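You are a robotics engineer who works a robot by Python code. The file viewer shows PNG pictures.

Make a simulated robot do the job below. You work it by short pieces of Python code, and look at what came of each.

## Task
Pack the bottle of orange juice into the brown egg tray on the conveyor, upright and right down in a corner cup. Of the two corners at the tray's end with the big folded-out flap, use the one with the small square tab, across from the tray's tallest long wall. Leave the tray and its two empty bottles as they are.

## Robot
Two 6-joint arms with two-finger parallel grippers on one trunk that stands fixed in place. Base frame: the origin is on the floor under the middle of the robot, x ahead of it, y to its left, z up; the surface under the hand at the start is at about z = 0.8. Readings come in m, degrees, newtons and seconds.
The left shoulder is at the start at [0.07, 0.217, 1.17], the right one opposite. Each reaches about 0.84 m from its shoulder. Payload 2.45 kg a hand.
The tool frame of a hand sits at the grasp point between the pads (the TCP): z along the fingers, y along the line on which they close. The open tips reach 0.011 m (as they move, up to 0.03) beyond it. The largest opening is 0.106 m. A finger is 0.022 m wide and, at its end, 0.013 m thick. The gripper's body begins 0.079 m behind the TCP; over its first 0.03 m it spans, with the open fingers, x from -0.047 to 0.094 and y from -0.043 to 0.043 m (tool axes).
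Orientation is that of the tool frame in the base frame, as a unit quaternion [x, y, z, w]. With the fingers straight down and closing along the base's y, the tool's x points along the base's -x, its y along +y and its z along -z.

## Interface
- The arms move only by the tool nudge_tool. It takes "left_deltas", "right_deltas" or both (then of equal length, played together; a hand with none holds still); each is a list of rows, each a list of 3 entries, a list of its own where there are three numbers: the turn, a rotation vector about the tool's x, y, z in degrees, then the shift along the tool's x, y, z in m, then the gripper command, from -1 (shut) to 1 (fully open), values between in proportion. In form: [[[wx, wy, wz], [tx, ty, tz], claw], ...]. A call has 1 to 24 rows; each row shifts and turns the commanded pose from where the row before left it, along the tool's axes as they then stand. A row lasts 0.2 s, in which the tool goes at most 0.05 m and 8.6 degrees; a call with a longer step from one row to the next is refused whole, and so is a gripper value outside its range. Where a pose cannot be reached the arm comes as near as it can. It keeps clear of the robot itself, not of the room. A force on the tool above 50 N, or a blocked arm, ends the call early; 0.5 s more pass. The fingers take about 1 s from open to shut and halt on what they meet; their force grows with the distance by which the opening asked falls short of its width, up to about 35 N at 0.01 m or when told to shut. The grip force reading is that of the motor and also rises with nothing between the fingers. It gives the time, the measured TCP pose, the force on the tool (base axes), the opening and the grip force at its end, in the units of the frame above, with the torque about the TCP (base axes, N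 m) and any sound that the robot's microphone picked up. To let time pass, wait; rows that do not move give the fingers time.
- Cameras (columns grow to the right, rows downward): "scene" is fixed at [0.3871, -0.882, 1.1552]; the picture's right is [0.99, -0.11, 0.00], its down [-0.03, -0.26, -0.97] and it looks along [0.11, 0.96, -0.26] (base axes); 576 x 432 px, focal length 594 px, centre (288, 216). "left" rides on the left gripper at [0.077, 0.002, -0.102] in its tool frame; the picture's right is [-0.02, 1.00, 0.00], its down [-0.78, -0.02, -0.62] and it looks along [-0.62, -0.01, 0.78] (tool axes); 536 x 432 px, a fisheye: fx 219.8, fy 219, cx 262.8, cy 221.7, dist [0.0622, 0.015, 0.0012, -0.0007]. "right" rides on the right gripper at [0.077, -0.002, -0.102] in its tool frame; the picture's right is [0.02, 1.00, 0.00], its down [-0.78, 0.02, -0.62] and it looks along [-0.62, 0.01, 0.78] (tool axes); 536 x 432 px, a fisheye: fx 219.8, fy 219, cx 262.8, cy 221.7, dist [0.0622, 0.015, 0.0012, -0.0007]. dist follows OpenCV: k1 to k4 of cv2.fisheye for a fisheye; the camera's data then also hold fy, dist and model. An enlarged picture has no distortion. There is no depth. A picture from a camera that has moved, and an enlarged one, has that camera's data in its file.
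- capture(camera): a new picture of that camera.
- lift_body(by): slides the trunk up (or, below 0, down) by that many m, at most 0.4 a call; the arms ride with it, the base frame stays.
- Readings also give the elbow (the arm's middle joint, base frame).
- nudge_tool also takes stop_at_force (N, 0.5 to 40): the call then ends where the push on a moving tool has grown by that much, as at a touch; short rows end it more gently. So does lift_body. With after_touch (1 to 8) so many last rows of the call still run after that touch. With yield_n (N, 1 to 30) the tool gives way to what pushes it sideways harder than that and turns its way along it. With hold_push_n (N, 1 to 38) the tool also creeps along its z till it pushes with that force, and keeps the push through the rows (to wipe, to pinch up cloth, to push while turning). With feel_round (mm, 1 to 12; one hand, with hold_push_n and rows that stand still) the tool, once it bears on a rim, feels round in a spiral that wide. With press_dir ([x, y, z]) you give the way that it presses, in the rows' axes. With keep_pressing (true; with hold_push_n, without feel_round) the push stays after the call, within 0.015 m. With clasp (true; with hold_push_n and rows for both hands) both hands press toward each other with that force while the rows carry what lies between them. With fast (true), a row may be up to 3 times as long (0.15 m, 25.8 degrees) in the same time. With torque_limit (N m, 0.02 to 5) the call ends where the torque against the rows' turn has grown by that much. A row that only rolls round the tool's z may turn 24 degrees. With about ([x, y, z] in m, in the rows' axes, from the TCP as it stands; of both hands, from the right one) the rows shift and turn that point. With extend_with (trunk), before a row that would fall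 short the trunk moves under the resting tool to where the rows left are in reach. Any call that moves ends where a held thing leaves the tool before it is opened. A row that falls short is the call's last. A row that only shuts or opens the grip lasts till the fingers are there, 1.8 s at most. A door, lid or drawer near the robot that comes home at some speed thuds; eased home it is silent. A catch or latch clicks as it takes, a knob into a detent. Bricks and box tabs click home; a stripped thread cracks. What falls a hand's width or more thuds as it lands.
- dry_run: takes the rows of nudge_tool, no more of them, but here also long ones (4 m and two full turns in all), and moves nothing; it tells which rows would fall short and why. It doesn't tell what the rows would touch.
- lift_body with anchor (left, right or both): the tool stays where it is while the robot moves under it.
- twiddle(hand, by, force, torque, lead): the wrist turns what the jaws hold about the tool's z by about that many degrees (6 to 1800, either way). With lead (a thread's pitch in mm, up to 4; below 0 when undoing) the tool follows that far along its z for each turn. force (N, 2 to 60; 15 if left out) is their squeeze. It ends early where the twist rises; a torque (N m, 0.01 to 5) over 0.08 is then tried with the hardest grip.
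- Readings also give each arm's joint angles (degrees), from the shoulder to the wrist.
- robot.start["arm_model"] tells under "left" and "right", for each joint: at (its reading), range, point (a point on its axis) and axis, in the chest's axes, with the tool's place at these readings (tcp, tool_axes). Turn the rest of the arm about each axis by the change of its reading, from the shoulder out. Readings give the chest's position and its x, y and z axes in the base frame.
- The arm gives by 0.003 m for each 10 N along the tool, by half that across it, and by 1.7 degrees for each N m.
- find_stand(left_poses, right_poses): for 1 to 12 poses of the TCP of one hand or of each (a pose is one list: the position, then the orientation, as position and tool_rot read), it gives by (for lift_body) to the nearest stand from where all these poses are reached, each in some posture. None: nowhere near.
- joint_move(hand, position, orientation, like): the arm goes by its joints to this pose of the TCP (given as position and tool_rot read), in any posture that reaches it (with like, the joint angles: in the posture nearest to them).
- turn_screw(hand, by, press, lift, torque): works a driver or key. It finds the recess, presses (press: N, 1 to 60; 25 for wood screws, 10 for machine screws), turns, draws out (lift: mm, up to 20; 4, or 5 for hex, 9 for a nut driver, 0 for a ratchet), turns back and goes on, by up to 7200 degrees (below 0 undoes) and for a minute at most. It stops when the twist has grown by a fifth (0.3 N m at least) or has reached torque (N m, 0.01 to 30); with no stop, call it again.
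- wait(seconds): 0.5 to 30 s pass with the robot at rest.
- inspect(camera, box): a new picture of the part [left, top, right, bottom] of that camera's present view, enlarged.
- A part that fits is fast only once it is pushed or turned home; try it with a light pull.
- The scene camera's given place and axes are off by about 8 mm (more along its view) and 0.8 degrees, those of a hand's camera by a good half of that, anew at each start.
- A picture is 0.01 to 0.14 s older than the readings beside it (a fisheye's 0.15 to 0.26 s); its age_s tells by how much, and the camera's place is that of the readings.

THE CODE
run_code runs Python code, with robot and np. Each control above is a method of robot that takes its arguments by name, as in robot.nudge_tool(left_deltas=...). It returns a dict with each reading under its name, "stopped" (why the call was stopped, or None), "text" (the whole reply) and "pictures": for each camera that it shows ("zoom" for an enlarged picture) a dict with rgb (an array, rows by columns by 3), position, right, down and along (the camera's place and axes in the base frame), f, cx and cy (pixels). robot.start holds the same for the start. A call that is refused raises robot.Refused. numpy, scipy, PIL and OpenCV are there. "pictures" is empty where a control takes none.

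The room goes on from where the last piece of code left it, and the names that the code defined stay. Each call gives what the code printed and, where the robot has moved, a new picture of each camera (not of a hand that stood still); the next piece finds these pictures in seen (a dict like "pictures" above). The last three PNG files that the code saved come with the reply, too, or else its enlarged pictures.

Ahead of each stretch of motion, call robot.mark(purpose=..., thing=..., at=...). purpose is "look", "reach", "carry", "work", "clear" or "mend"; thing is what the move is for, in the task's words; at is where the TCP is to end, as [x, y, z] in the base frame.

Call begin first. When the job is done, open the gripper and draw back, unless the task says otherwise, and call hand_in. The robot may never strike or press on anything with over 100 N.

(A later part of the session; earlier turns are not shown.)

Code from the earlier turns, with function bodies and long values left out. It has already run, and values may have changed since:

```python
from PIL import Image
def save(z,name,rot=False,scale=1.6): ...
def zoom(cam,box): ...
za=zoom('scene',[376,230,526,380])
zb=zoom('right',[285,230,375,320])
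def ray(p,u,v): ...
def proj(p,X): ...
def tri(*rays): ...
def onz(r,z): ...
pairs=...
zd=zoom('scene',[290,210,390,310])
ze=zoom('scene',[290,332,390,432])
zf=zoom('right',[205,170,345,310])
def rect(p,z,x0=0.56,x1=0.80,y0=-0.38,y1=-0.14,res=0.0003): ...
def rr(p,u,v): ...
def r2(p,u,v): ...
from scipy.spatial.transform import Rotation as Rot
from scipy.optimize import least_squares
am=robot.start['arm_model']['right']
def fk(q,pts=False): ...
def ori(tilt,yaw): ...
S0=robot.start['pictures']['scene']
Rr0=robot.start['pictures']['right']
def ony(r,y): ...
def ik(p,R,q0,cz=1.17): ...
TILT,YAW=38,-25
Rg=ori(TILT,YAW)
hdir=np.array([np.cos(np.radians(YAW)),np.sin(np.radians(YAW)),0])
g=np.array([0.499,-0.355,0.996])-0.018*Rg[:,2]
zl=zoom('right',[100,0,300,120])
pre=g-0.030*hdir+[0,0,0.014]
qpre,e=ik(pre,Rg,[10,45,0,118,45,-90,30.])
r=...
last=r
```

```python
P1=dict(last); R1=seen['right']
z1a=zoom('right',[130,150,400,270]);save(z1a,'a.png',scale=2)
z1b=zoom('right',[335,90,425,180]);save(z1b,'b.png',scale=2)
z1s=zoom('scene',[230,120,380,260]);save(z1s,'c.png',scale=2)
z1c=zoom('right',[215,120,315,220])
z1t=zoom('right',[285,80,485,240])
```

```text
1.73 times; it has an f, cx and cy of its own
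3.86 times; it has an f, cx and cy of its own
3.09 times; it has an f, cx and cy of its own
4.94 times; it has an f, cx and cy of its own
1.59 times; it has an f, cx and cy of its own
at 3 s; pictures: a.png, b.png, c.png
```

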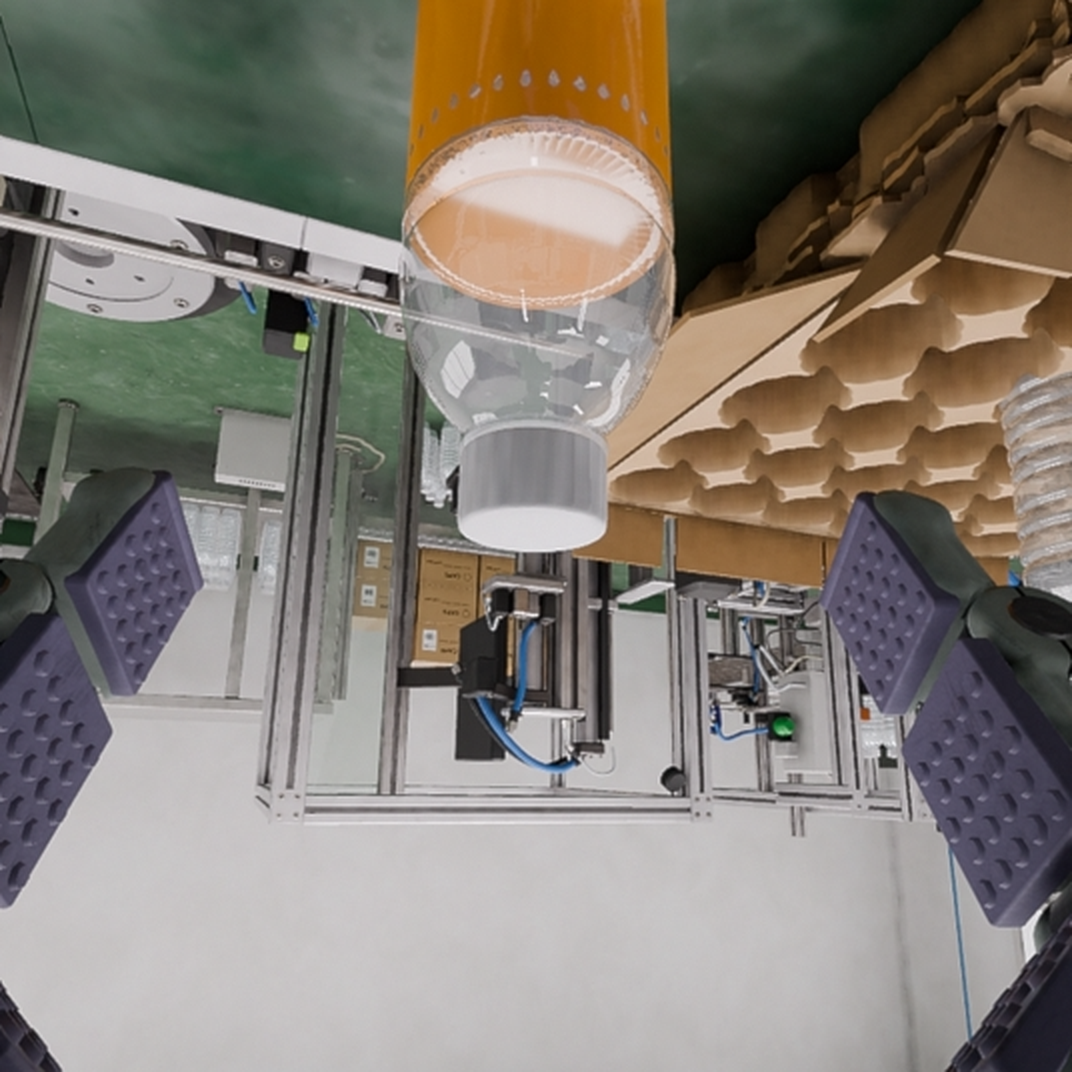

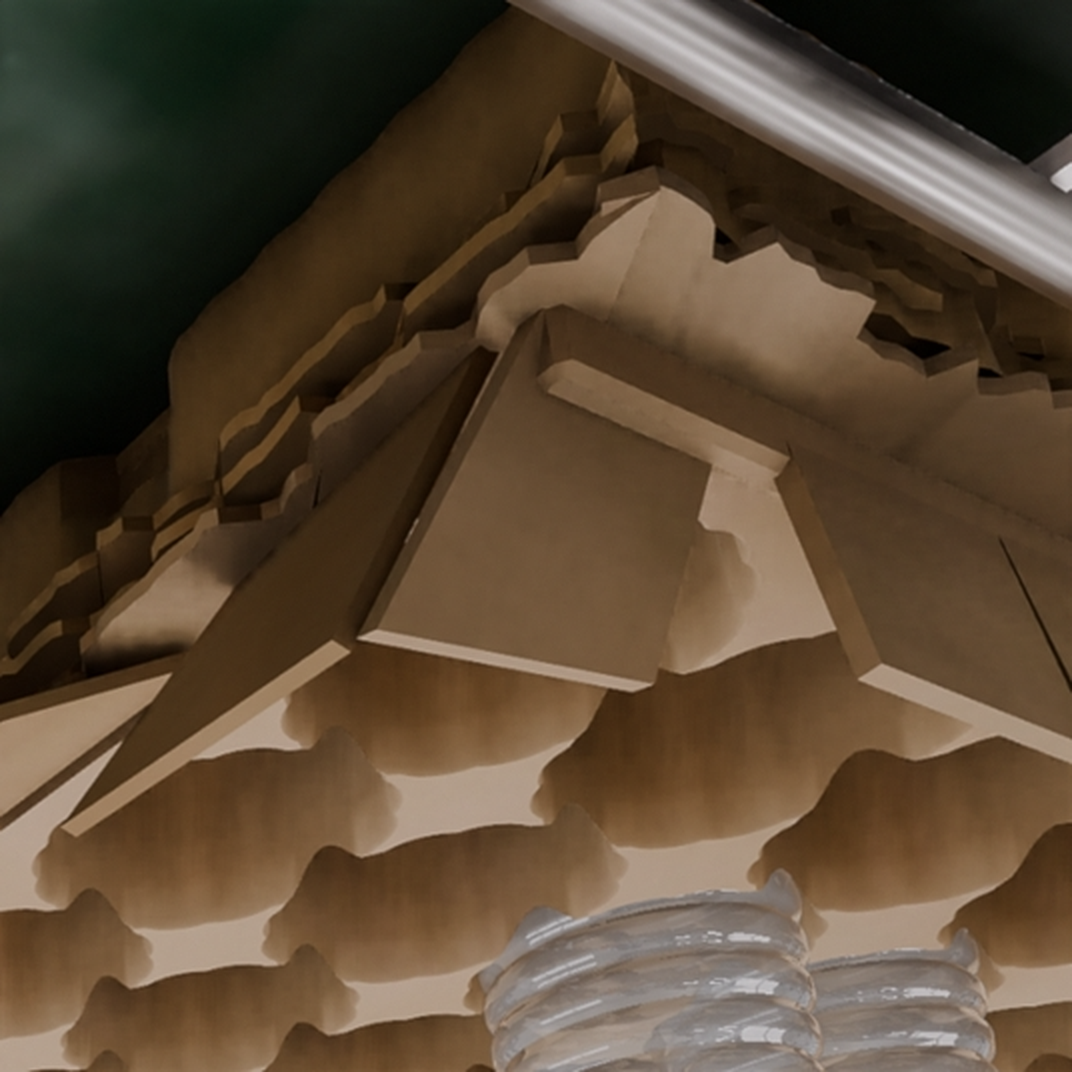

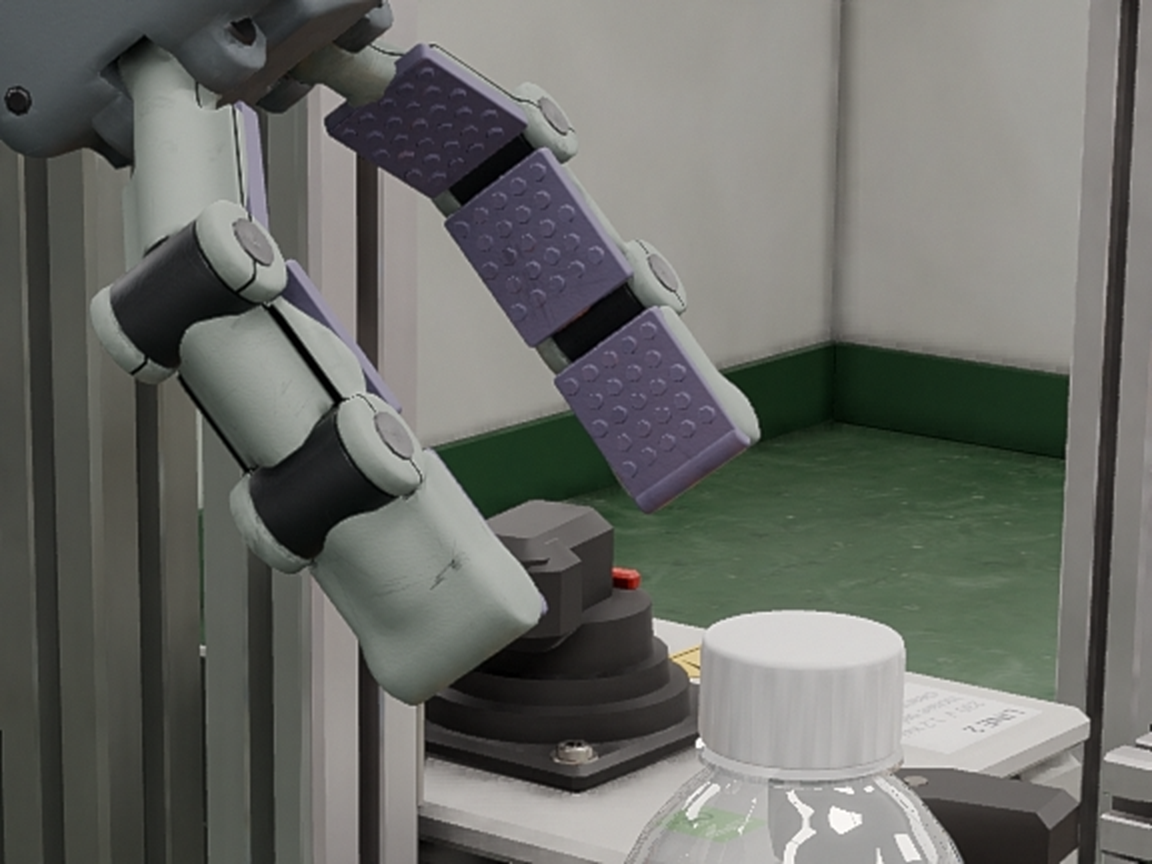

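```python
def pose(r): return np.array(r['right_position']),Rot.from_quat(r['right_tool_rot']).as_matrix()
P0=robot.start
def camR(p): return np.stack([p['right'],p['down'],p['along']],1)
def corr(p,d):
    q=dict(p);C=camR(p);C2=C@Rot.from_rotvec(d[3:]).as_matrix()
    q['position']=p['position']+C@d[:3];q['right'],q['down'],q['along']=C2.T;return q
# obs: (point name, kind, picture, u2, v2, sigma px2)
obs=[]
def add(n,k,p,u,v,s=3): obs.append((n,k,p,u,v,s))
for k,(a,b) in pairs.items():
    if 'bottom' in k: continue
    add(k,'s',za,*a);add(k,'h',zb,*b)
for k,uv in {'endtab top far':(70,830),'endtab top corner':(342,646),'sidetab top corner':(368,634),'sidetab top far':(642,687),'wall top start':(870,672)}.items(): add(k,'h',z1b,*uv)
add('cap','s',zd,592,119);add('cap','h',zf,526,932);add('cap','h',z1a,532,528,1.5)
add('dia00','s',za,775,415,6);add('dia00','h',zb,411,680,5);add('dia00','h',z1b,467,800,5)
pad=[] # (state, kind, pic, sx, sy, tip?, u, v, key)
for sx,sy,tp,u,v in [(1,1,1,859,497),(-1,1,1,822,601),(-1,1,0,886,711),(1,1,0,937,600),(1,-1,1,169,476),(-1,-1,1,203,583),(-1,-1,0,136,692),(1,-1,0,85,580)]: pad.append((P1,'h',z1a,sx,sy,tp,u,v,0))
for sx,sy,tp,u,v in [(1,1,1,645,508),(-1,1,1,747,440),(-1,1,0,660,309),(1,1,0,556,380),(-1,-1,1,546,607)]: pad.append((P1,'s',z1s,sx,sy,tp,u,v,0))
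def BA(verbose=True):
    names=sorted({o[0] for o in obs});nk=max(p[-1] for p in pad)+1
    X0=[tri(*[r2(o[2],o[3],o[4]) for o in obs if o[0]==n])[0] for n in names]
    wk={p[-1]:p[0]['right_grip_width'] for p in pad}
    x0=np.r_[np.zeros(12),0.0105,0.026,np.ravel([[wk[k]/2,0.010] for k in range(nk)]),np.ravel(X0)]
    def f(x):
        D={'h':x[:6],'s':x[6:12]};X=x[14+2*nk:].reshape(-1,3);res=[]
        for n,k,p,u,v,s in obs: res+=list((proj(corr(p,D[k]),X[names.index(n)])[0]*2-[u,v])/s)
        for st,k,p,sx,sy,tp,u,v,key in pad:
            T,R=pose(st);Xp=T+R@[sx*x[12],sy*x[14+2*key],x[15+2*key]-(0 if tp else x[13])]
            res+=list((proj(corr(p,D[k]),Xp)[0]*2-[u,v])/4)
        res+=list(x[:3]/0.003)+list(x[3:6]/np.radians(.35))+list(x[6:9]/[.006,.006,.01])+list(x[9:12]/np.radians(.6))
        res+=[(x[12]-.0105)/.001,(x[15]-.010)/.0015]+[(x[14+2*k]-wk[k]/2-0.0003)/.0007 for k in range(nk)]
        return np.array(res)
    s=least_squares(f,x0,x_scale=0.01);x=s.x;sd=np.sqrt(np.diag(np.linalg.inv(s.jac.T@s.jac)))
    X=dict(zip(names,x[14+2*nk:].reshape(-1,3)))
    if verbose:
        print('cost',2*s.cost,len(s.fun)-len(x));print('hand',x[:3],np.degrees(x[3:6]),'scene',x[6:9],np.degrees(x[9:12]),'pad',x[12:14+2*nk])
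        for i,n in enumerate(names): print(n,X[n],sd[14+2*nk+3*i:17+2*nk+3*i])
        print(s.fun.round(1))
    return x[:6],x[6:12],X
dH,dS,X=BA()
cs=corr(zd,dS);c=X['cap'];print('cap dia',(735-449)/2/zd['f']*((c-cs['position'])@cs['along']),(608-457)/2/z1a['f']*((c-corr(z1a,dH)['position'])@z1a['along']),(640-412)/2/zf['f']*((c-corr(zf,dH)['position'])@zf['along']))
for dz in (0.018,0.02,0.022): print(dz,proj(cs,c+[-0.003,-0.0155,-dz])*2)
```

```text
cost 439.5019018560919 47
hand [-0.0014 -0.003   0.0126] [-0.0885  1.1881 -0.0908] scene [ 0.0013 -0.0102  0.0252] [-0.9314 -0.1353 -0.7507] pad [0.0107 0.0257 0.054  0.0115]
cap [ 0.4967 -0.3499  1.0031] [0.0007 0.0004 0.0008]
dia00 [ 0.7054 -0.2226  0.8643] [0.0032 0.002  0.0022]
endtab top corner [ 0.588  -0.2574  0.9016] [0.0017 0.0012 0.0015]
endtab top far [ 0.6238 -0.2931  0.9007] [0.002  0.0011 0.0015]
sidetab top corner [ 0.5865 -0.2546  0.9019] [0.0017 0.0012 0.0015]
sidetab top far [ 0.6197 -0.2166  0.8979] [0.0021 0.0016 0.0016]
wall notch [ 0.6733 -0.1464  0.8991] [0.0027 0.0024 0.0019]
wall top start [ 0.6211 -0.1911  0.9018] [0.0021 0.0018 0.0016]
[ 0.7 -1.   0.2 -1.   1.3 -2.2 -0.7 -1.6  1.1 -1.4  0.1 -1.8  1.8 -3.5
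 -1.4 -2.3  2.4 -4.  -0.2 -3.6 -5.9 12.   1.5  9.7 -0.3 -0.   0.1 -0.3
 -0.1  0.3  0.5 -0.4 -0.2  0.1 -0.8  1.9  0.4  0.8  0.3  1.3  1.1 -1.7
  0.3 -1.4 -0.4 -0.1  0.8 -1.   0.5 -0.8 -1.6 -0.8 -1.  -0.9 -1.   0.2
 -1.4  0.9  1.   1.5  1.9  0.3  0.3 -0.6  0.7 -1.1 -0.5 -1.4 -0.2 -1.1
 -1.1  2.1 -0.5 -1.   4.2 -0.3  3.4 -0.3  0.2 -1.7  2.5 -1.6 -0.2 -1.3
  0.2  1.   0.9]
cap dia 0.029948331926869198 0.03110168749974486 0.030567349787593505
0.018 [[583.5649 336.8113]]
0.02 [[582.8526 355.1978]]
0.022 [[582.1417 373.5457]]
at 3 s; pictures: none, as the robot has not moved
```

```python
obs=[o for o in obs if o[0]!='wall notch']
dH,dS,X=BA()
cs=corr(zd,dS);c=X['cap'];print('cap dia',(735-449)/2/zd['f']*((c-cs['position'])@cs['along']),(608-457)/2/z1a['f']*((c-corr(z1a,dH)['position'])@z1a['along']),(640-412)/2/zf['f']*((c-corr(zf,dH)['position'])@zf['along']))
for dz in (0,0.014,0.016,0.018,0.02): print(dz,proj(cs,c+[-0.003,-0.015,-dz])*2)
for z in (0.79,0.795,0.8,0.805): print(z,onz(r2(corr(ze,dS),545,838),z)-c,onz(r2(corr(zf,dH),490,72),z)-c)
```

```text
cost 38.07647643561675 46
hand [ 0.0008 -0.0014  0.0113] [ 0.3012  0.2998 -0.5535] scene [-0.0016 -0.0025  0.0006] [-0.109  -0.0292 -0.3607] pad [0.0106 0.0265 0.0543 0.0107]
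cap [ 0.4969 -0.3504  1.003 ] [0.0007 0.0004 0.0008]
dia00 [ 0.7089 -0.2252  0.8599] [0.0032 0.002  0.0023]
endtab top corner [ 0.5894 -0.2591  0.8991] [0.0017 0.0012 0.0015]
endtab top far [ 0.6267 -0.2953  0.8974] [0.002  0.0011 0.0015]
sidetab top corner [ 0.5878 -0.2563  0.8994] [0.0017 0.0012 0.0015]
sidetab top far [ 0.6212 -0.2184  0.8952] [0.0021 0.0016 0.0016]
wall top start [ 0.6223 -0.193   0.8993] [0.0021 0.0018 0.0016]
[-0.2  0.3 -0.3 -0.   0.4 -0.5  0.  -0.2  0.1  0.3  0.8 -0.3 -0.1 -0.2
 -0.6  0.1  0.3  0.1  0.8 -0.6  0.3  0.3 -0.1 -0.2 -0.4  0.3  0.4 -0.1
 -0.4  0.3 -0.2  0.4  0.1  0.4  0.   0.1 -0.1  0.2  0.1 -0.1 -0.   0.3
  0.9 -0.7  0.8 -0.5 -1.2  0.4 -0.8  0.3 -0.5 -0.5 -1.1 -0.2  0.1  0.7
  1.1 -0.3  0.7 -0.1 -0.3 -0.1 -1.5  0.2  0.3 -0.1  0.7 -0.7  0.3 -0.5
  3.8  0.9  0.9 -1.6 -0.3 -0.4  0.1 -0.2 -0.  -0.6  0.1  0.5  1.3]
cap dia 0.03128646308326889 0.03144020435115646 0.030780136257417778
0 [[591.4677 159.695 ]]
0.014 [[587.5824 284.9205]]
0.016 [[587.0316 302.6732]]
0.018 [[586.4818 320.392 ]]
0.02 [[585.9331 338.077 ]]
0.79 [-0.0018 -0.0136 -0.213 ] [-0.0203 -0.0003 -0.213 ]
0.795 [-0.0033 -0.0206 -0.208 ] [-0.0228 -0.0006 -0.208 ]
0.8 [-0.0048 -0.0277 -0.203 ] [-0.0253 -0.0009 -0.203 ]
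0.805 [-0.0063 -0.0347 -0.198 ] [-0.0278 -0.0011 -0.198 ]
at 3 s; pictures: none, as the robot has not moved
```

```python
def rows_for(T,R,poses,claws):
    rows=[]
    for (T2,R2),cl in zip(poses,claws):
        rows.append([np.degrees(Rot.from_matrix(R.T@R2).as_rotvec()).tolist(),(R.T@(T2-T)).tolist(),float(cl)]);T,R=T2,R2
    return rows
corner=X['cap']+[0,0,-0.018]
g=corner-Rg@[0.0105,0,0.029];print(g,ik(g,Rg,qpre))
T,R=pose(last)
ss=[0.15,0.42,0.7,0.9,1.0]
cl=0.052/0.106*2-1
rows=rows_for(T,R,[(T+(g-T)*s,Rg) for s in ss],[1+(cl-1)*s for s in [.2,.4,.6,.8,1]])
print(robot.dry_run(right_deltas=rows)['text'])
robot.mark(purpose='reach',thing='bottle of orange juice',at=g.tolist())
last=robot.nudge_tool(right_deltas=rows);print(last['text']);P2=dict(last)
z2a=zoom('right',[200,140,330,250]);save(z2a,'a.png',scale=2)
z2s=zoom('scene',[290,190,390,280]);save(z2s,'b.png',scale=2)
```

```text
[ 0.4882 -0.3464  1.0143] (array([  16.9117,   46.6845,    0.    ,  132.6345,   31.2043, -109.3548,
         46.6904]), np.float64(1.6438821189118342e-15))
every row is in reach
t: 4.1
left_position: [0.4014, 0.3369, 1.0299]
left_tool_rot: [-0.001, 1.0, -0.001, -0.001]
left_force: [0.5, -0.4, 0.6]
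left_ft_torque: [-0.01, 0.0, -0.01]
left_grip_width: 0.106
left_finger_force: 0.0
left_joint angles: [-4.5, 130.9, 0.0, 120.6, 124.7, -66.4, 24.8]
left_elbow: [0.1168, 0.44, 1.3616]
right_position: [0.4881, -0.3474, 1.0157]
right_tool_rot: [0.204, 0.924, -0.07, 0.317]
right_force: [0.6, -0.2, -0.5]
right_ft_torque: [0.02, -0.03, -0.01]
right_grip_width: 0.0515
right_finger_force: 0.1
right_joint angles: [17.1, 46.9, 0.0, 132.4, 31.4, -109.1, 46.6]
right_elbow: [0.1589, -0.4347, 0.9819]
right joints allow a turn about the tool's z of: [120.0, -220.0]
trunk travel left (down, up): [-0.643, 0.297]
chest position: [0.0026, 0.0004, 1.1696]
chest axes: [[1.0, 0.0, -0.0023], [0.0, 1.0, 0.0], [0.0023, 0.0, 1.0]]
3.87 times; it has an f, cx and cy of its own
4.80 times; it has an f, cx and cy of its own
at 4 s; pictures: scene, right, a.png, b.png
```

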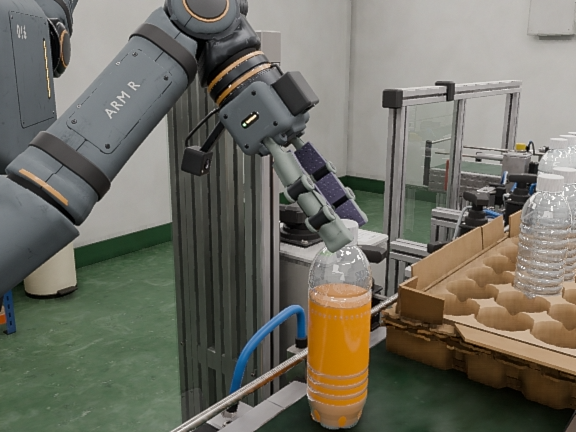

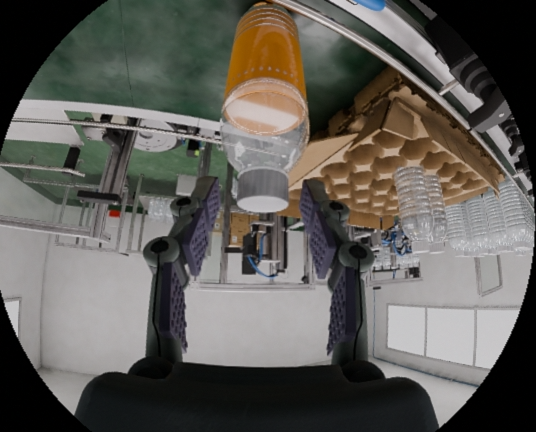

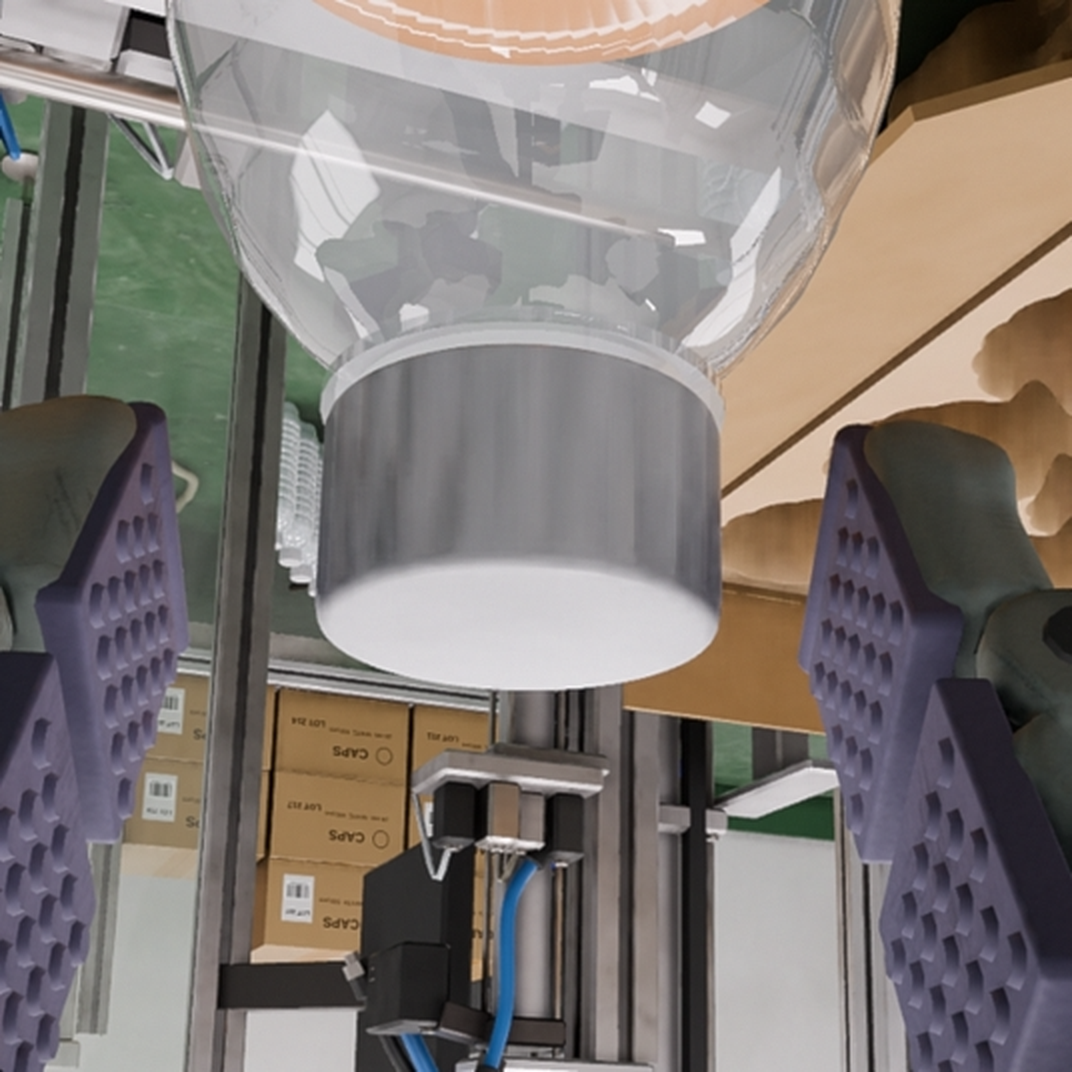

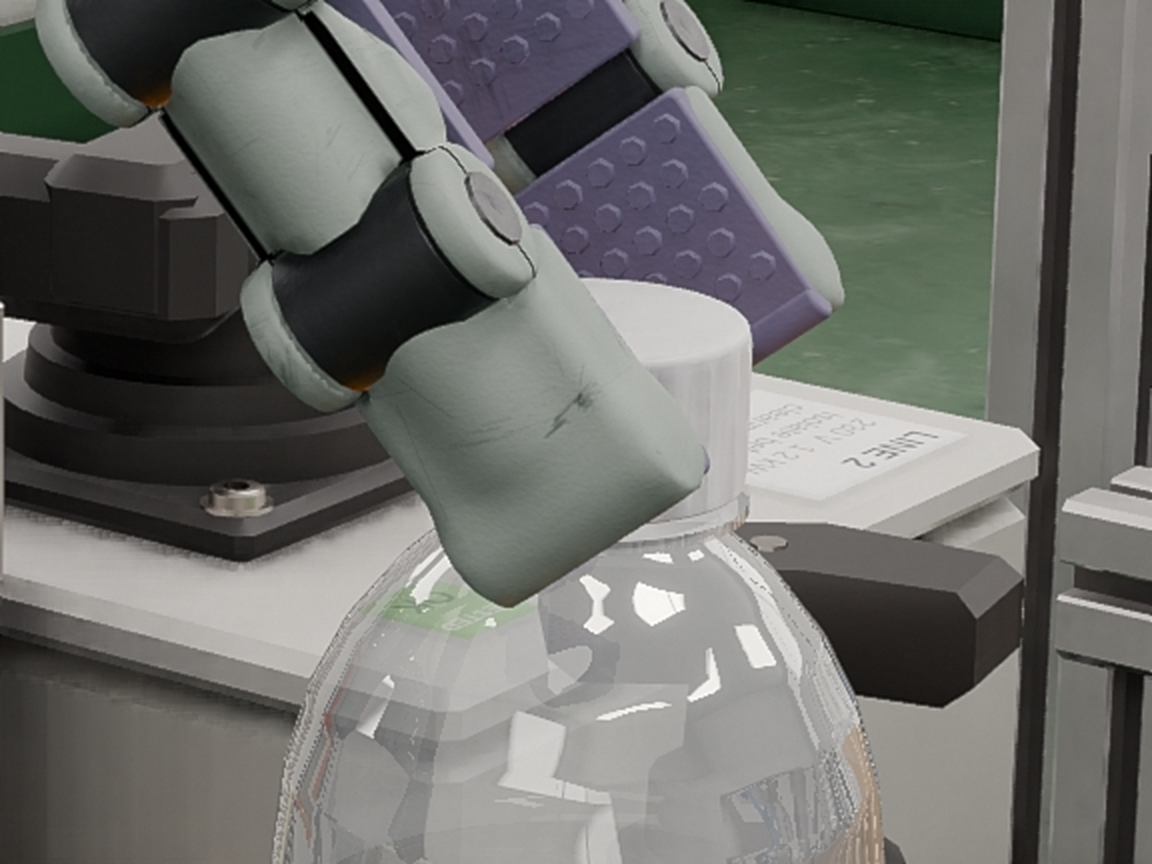

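```python
for sx,sy,tp,u,v in [(1,1,1,838,430),(-1,1,1,801,662),(-1,1,0,860,858),(1,1,0,912,618),(1,-1,1,164,407),(-1,-1,1,187,643),(-1,-1,0,117,840),(1,-1,0,76,592)]: pad.append((P2,'h',z2a,sx,sy,tp,u,v,1))
for sx,sy,tp,u,v in [(-1,1,1,830,308),(-1,1,0,680,90),(-1,-1,1,708,462)]: pad.append((P2,'s',z2s,sx,sy,tp,u,v,1))
add('cap','h',z2a,518,622,3)
dH,dS,X=BA()
T,R=pose(last);print('cap top in tool',R.T@(X['cap']-T),'cap bottom',R.T@(X['cap']-[0,0,.016]-T))
z2b=zoom('right',[205,0,325,110])
```

```text
cost 198.32663917944674 69
hand [ 0.0022 -0.0044  0.0122] [-0.1378  0.1379 -0.4864] scene [-0.0034 -0.0044  0.0237] [-0.342   0.2941 -0.3392] pad [0.0106 0.0258 0.0545 0.0123 0.0263 0.0281]
cap [ 0.4963 -0.3495  1.0028] [0.0006 0.0003 0.0007]
dia00 [ 0.7031 -0.2271  0.8638] [0.0026 0.0016 0.002 ]
endtab top corner [ 0.5866 -0.2596  0.9009] [0.0013 0.001  0.0013]
endtab top far [ 0.6224 -0.2954  0.9   ] [0.0015 0.0009 0.0013]
sidetab top corner [ 0.5851 -0.2568  0.9012] [0.0013 0.001  0.0013]
sidetab top far [ 0.618  -0.2197  0.8972] [0.0016 0.0013 0.0014]
wall top start [ 0.6194 -0.1947  0.901 ] [0.0017 0.0015 0.0014]
[-0.   0.6  0.8 -0.5  0.1  0.2  0.5 -0.3 -0.2  1.   1.3 -0.4 -0.  -0.2
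 -0.7 -0.4  0.4 -0.1  0.3 -1.2 -0.3  0.9 -0.3  0.3 -0.5  0.9  0.5  0.3
 -0.   0.8 -0.4  0.6  0.5  2.5 -1.4  3.7  0.3 -0.2  0.3 -0.7 -0.2  0.4
  0.7 -3.5 -0.7  0.8 -0.6  0.7 -3.6  1.1 -3.6  1.5 -2.5  1.3 -2.6  1.2
 -1.1  1.6 -0.5  1.2  1.4  0.4  1.5 -0.2  0.1 -0.3  0.8  0.   1.4  1.9
  3.  -1.1  2.5 -1.8 -0.6  0.5 -0.7 -1.1 -1.8 -0.7 -1.1 -1.6  2.2  0.2
  3.  -0.5 -1.7 -1.2 -2.  -0.4  0.5 -1.4  0.7 -1.5  4.1 -0.4  0.4 -1.4
 -0.6 -0.7  2.4 -0.6  0.5 -0.6  0.1  1.6  1.6  0.4]
cap top in tool [0.0014 0.0015 0.0153] cap bottom [0.0112 0.0015 0.0279]
2.76 times; it has an f, cx and cy of its own
at 4 s; pictures: 033_zoom.png
```

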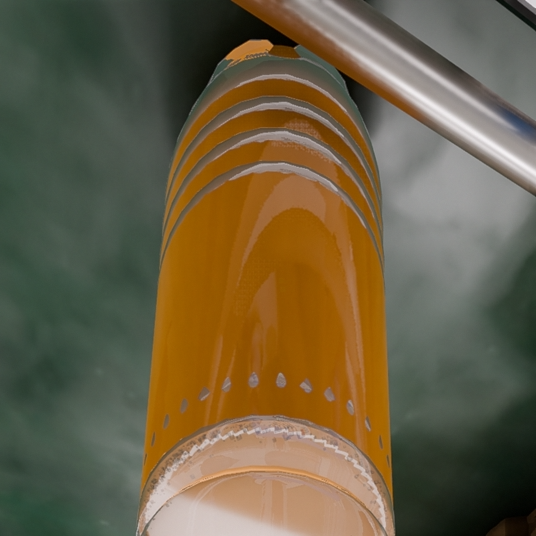

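```python
T,R=pose(last)
d=R.T@np.array([0,0,-0.0018])+[0,0.0013,0]
robot.mark(purpose='reach',thing='bottle of orange juice',at=(T+R@d).tolist())
rows=[[[0,0,0],d.tolist(),-0.14],[[0,0,0],[0,0,0],-0.3],[[0,0,0],[0,0,0],-1]]
last=robot.nudge_tool(right_deltas=rows);print(last['text']);P3=dict(last)
z3a=zoom('right',[200,140,330,250]);save(z3a,'a.png',scale=2)
z3s=zoom('scene',[290,190,390,280]);save(z3s,'b.png',scale=2)
z3e=zoom('scene',[290,332,390,432]);z3b=zoom('right',[205,0,325,110])
Image.fromarray(np.hstack([z3e['rgb'],ze['rgb']])).save('c.png')
```

```text
t: 5.6
left_position: [0.4013, 0.337, 1.0299]
left_tool_rot: [-0.001, 1.0, -0.001, -0.001]
left_force: [-0.5, 0.0, 0.4]
left_mean force: [0.11, 0.1, 0.31]
left_ft_torque: [0.01, 0.03, 0.01]
left_grip_width: 0.106
left_finger_force: 0.1
left_joint angles: [-4.5, 131.0, 0.0, 120.6, 124.8, -66.4, 24.7]
left_elbow: [0.1146, 0.4399, 1.3641]
right_position: [0.4894, -0.3451, 1.0135]
right_tool_rot: [0.204, 0.924, -0.071, 0.317]
right_force: [-0.8, -0.4, -1.2]
right_mean force: [-0.07, 0.04, -0.08]
right_ft_torque: [-0.01, -0.01, -0.02]
right_grip_width: 0.0313
right_finger_force: 34.8
right_joint angles: [17.1, 45.3, 0.0, 132.4, 29.8, -109.7, 45.6]
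right_elbow: [0.1597, -0.4283, 0.9766]
right joints allow a turn about the tool's z of: [120.0, -210.0]
trunk travel left (down, up): [-0.643, 0.297]
chest position: [0.0025, 0.0005, 1.1696]
chest axes: [[1.0, 0.0, -0.0021], [0.0, 1.0, -0.0001], [0.0021, 0.0001, 1.0]]
3.87 times; it has an f, cx and cy of its own
4.80 times; it has an f, cx and cy of its own
4.32 times; it has an f, cx and cy of its own
2.76 times; it has an f, cx and cy of its own
at 6 s; pictures: scene, right, a.png, b.png, c.png
```

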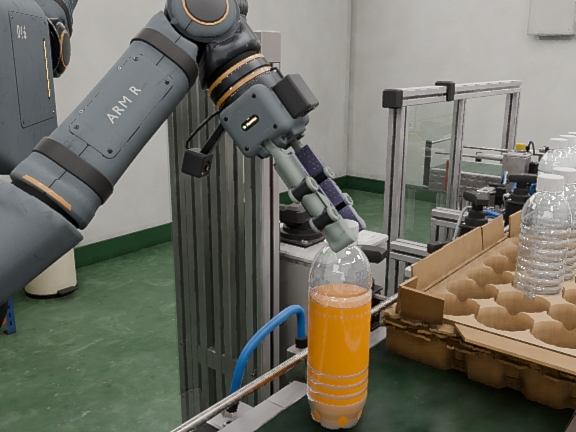

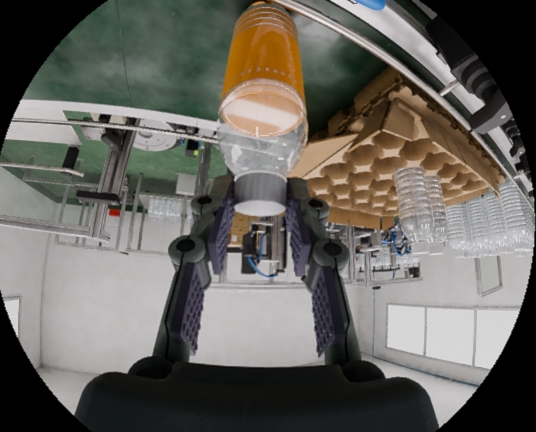

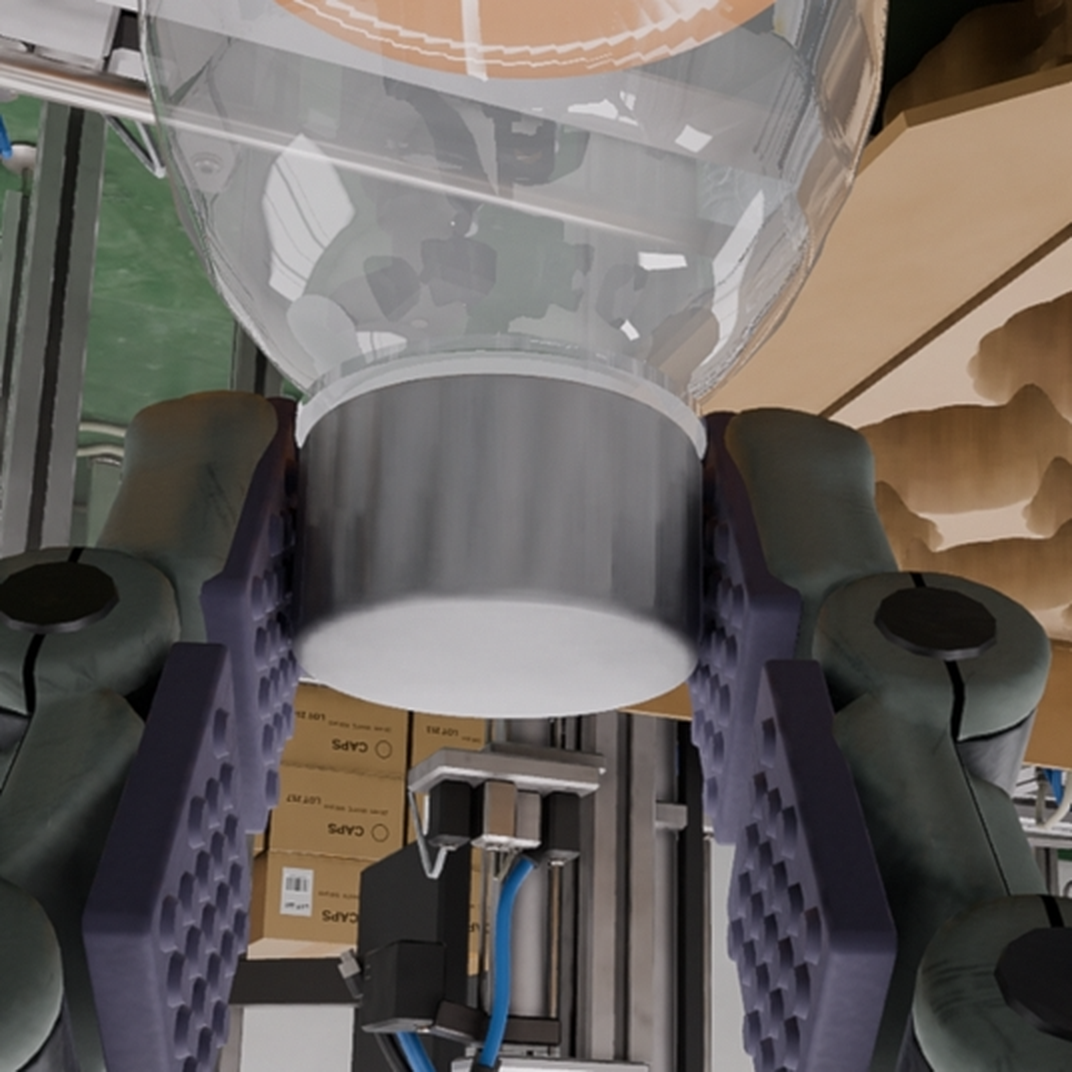

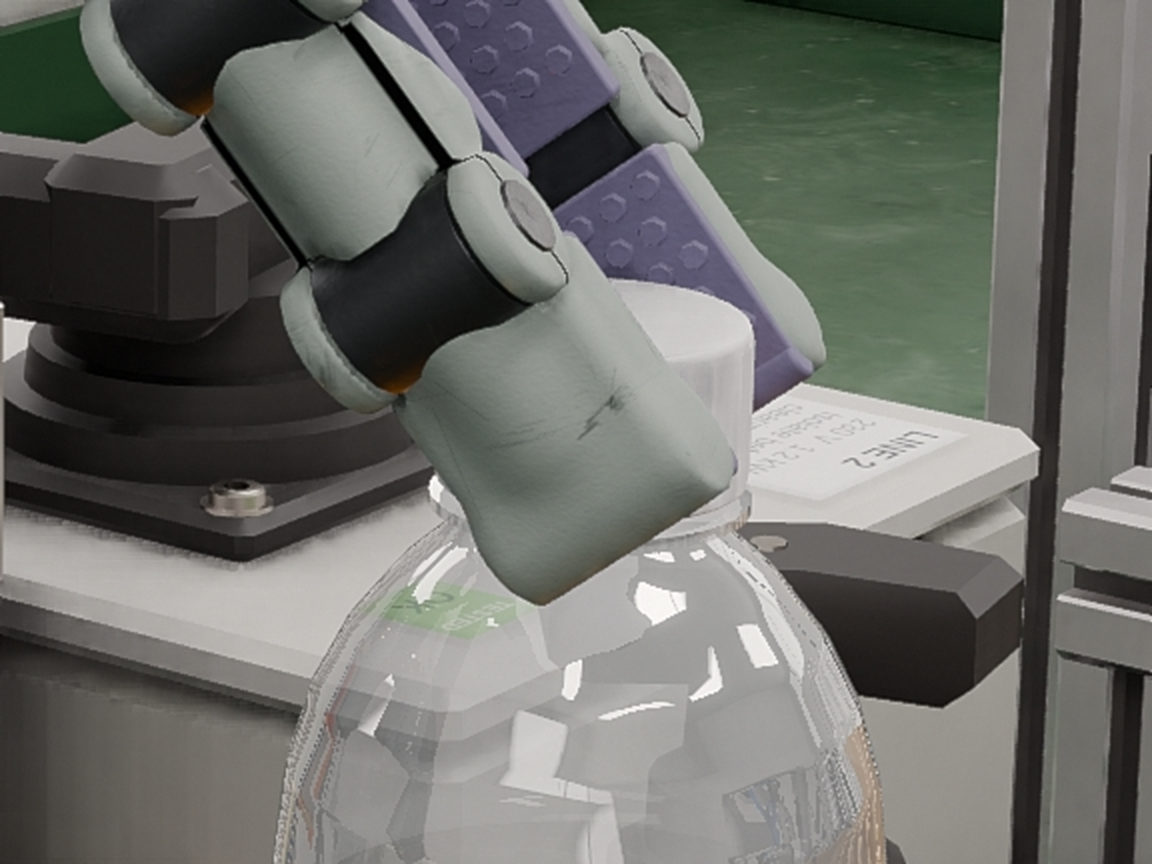

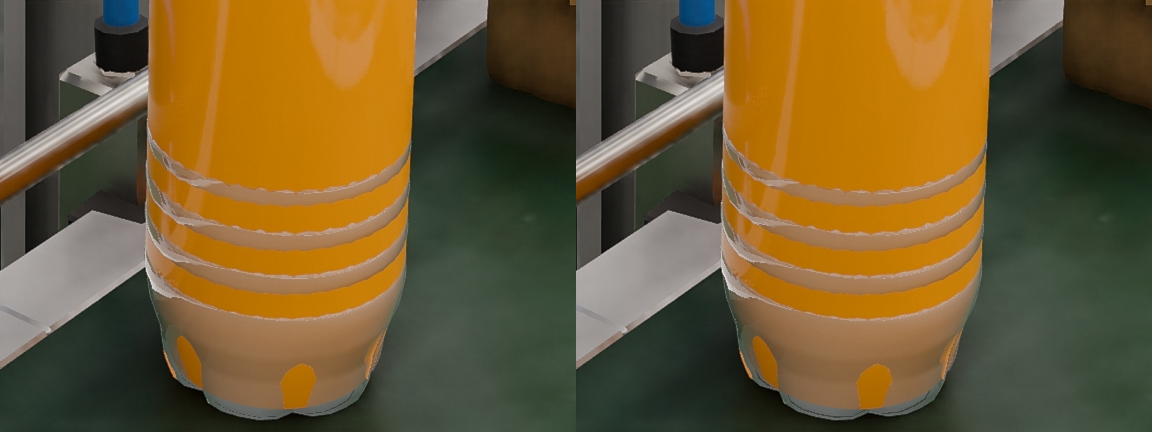

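```python
T,R=pose(last)
robot.mark(purpose='carry',thing='bottle of orange juice',at=(T+[0,0,0.125]).tolist())
last=robot.lift_body(by=0.125);print(last['text']);P4=dict(last)
z4a=zoom('right',[200,140,330,250]);z4b=zoom('right',[205,0,325,110])
Image.fromarray(np.vstack([np.hstack([z3a['rgb'],z4a['rgb']]),np.hstack([z3b['rgb'],z4b['rgb']])])).save('a.png')
pr=robot.capture(camera='right')['pictures']['right'];u,v=proj(pr,[0.66,-0.235,0.865])[0];print(u,v)
z4t=zoom('right',[int(u-45),int(v-45),int(u+45),int(v+45)]);save(z4t,'b.png',scale=2)
z4s=zoom('scene',[280,60,410,320]);save(z4s,'c.png',scale=2)
z4e=zoom('scene',[290,220,390,320])
```

```text
t: 7.8
left_position: [0.4036, 0.3376, 1.1541]
left_tool_rot: [-0.001, 1.0, -0.001, -0.001]
left_force: [0.0, 0.2, 0.0]
left_ft_torque: [-0.03, 0.0, -0.02]
left_grip_width: 0.106
left_finger_force: 0.1
left_joint angles: [-4.4, 130.6, 0.0, 120.6, 124.4, -66.6, 24.9]
left_elbow: [0.1151, 0.4415, 1.4851]
right_position: [0.4903, -0.345, 1.1369]
right_tool_rot: [0.204, 0.924, -0.072, 0.316]
right_force: [-0.3, 0.1, -3.1]
right_ft_torque: [0.03, 0.02, -0.01]
right_grip_width: 0.0313
right_finger_force: 34.8
right_joint angles: [16.9, 45.3, 0.0, 132.5, 29.8, -109.7, 45.6]
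right_elbow: [0.155, -0.426, 1.1017]
trunk travel left (down, up): [-0.768, 0.172]
chest position: [0.0039, 0.0003, 1.2943]
chest axes: [[1.0, 0.0, -0.0029], [0.0, 1.0, 0.0002], [0.0029, -0.0002, 1.0]]
3.87 times; it has an f, cx and cy of its own
2.76 times; it has an f, cx and cy of its own
368.6399644455223 78.7086495952328
3.12 times; it has an f, cx and cy of its own
1.66 times; it has an f, cx and cy of its own
4.32 times; it has an f, cx and cy of its own
at 8 s; pictures: scene, right, left, a.png, b.png, c.png
```

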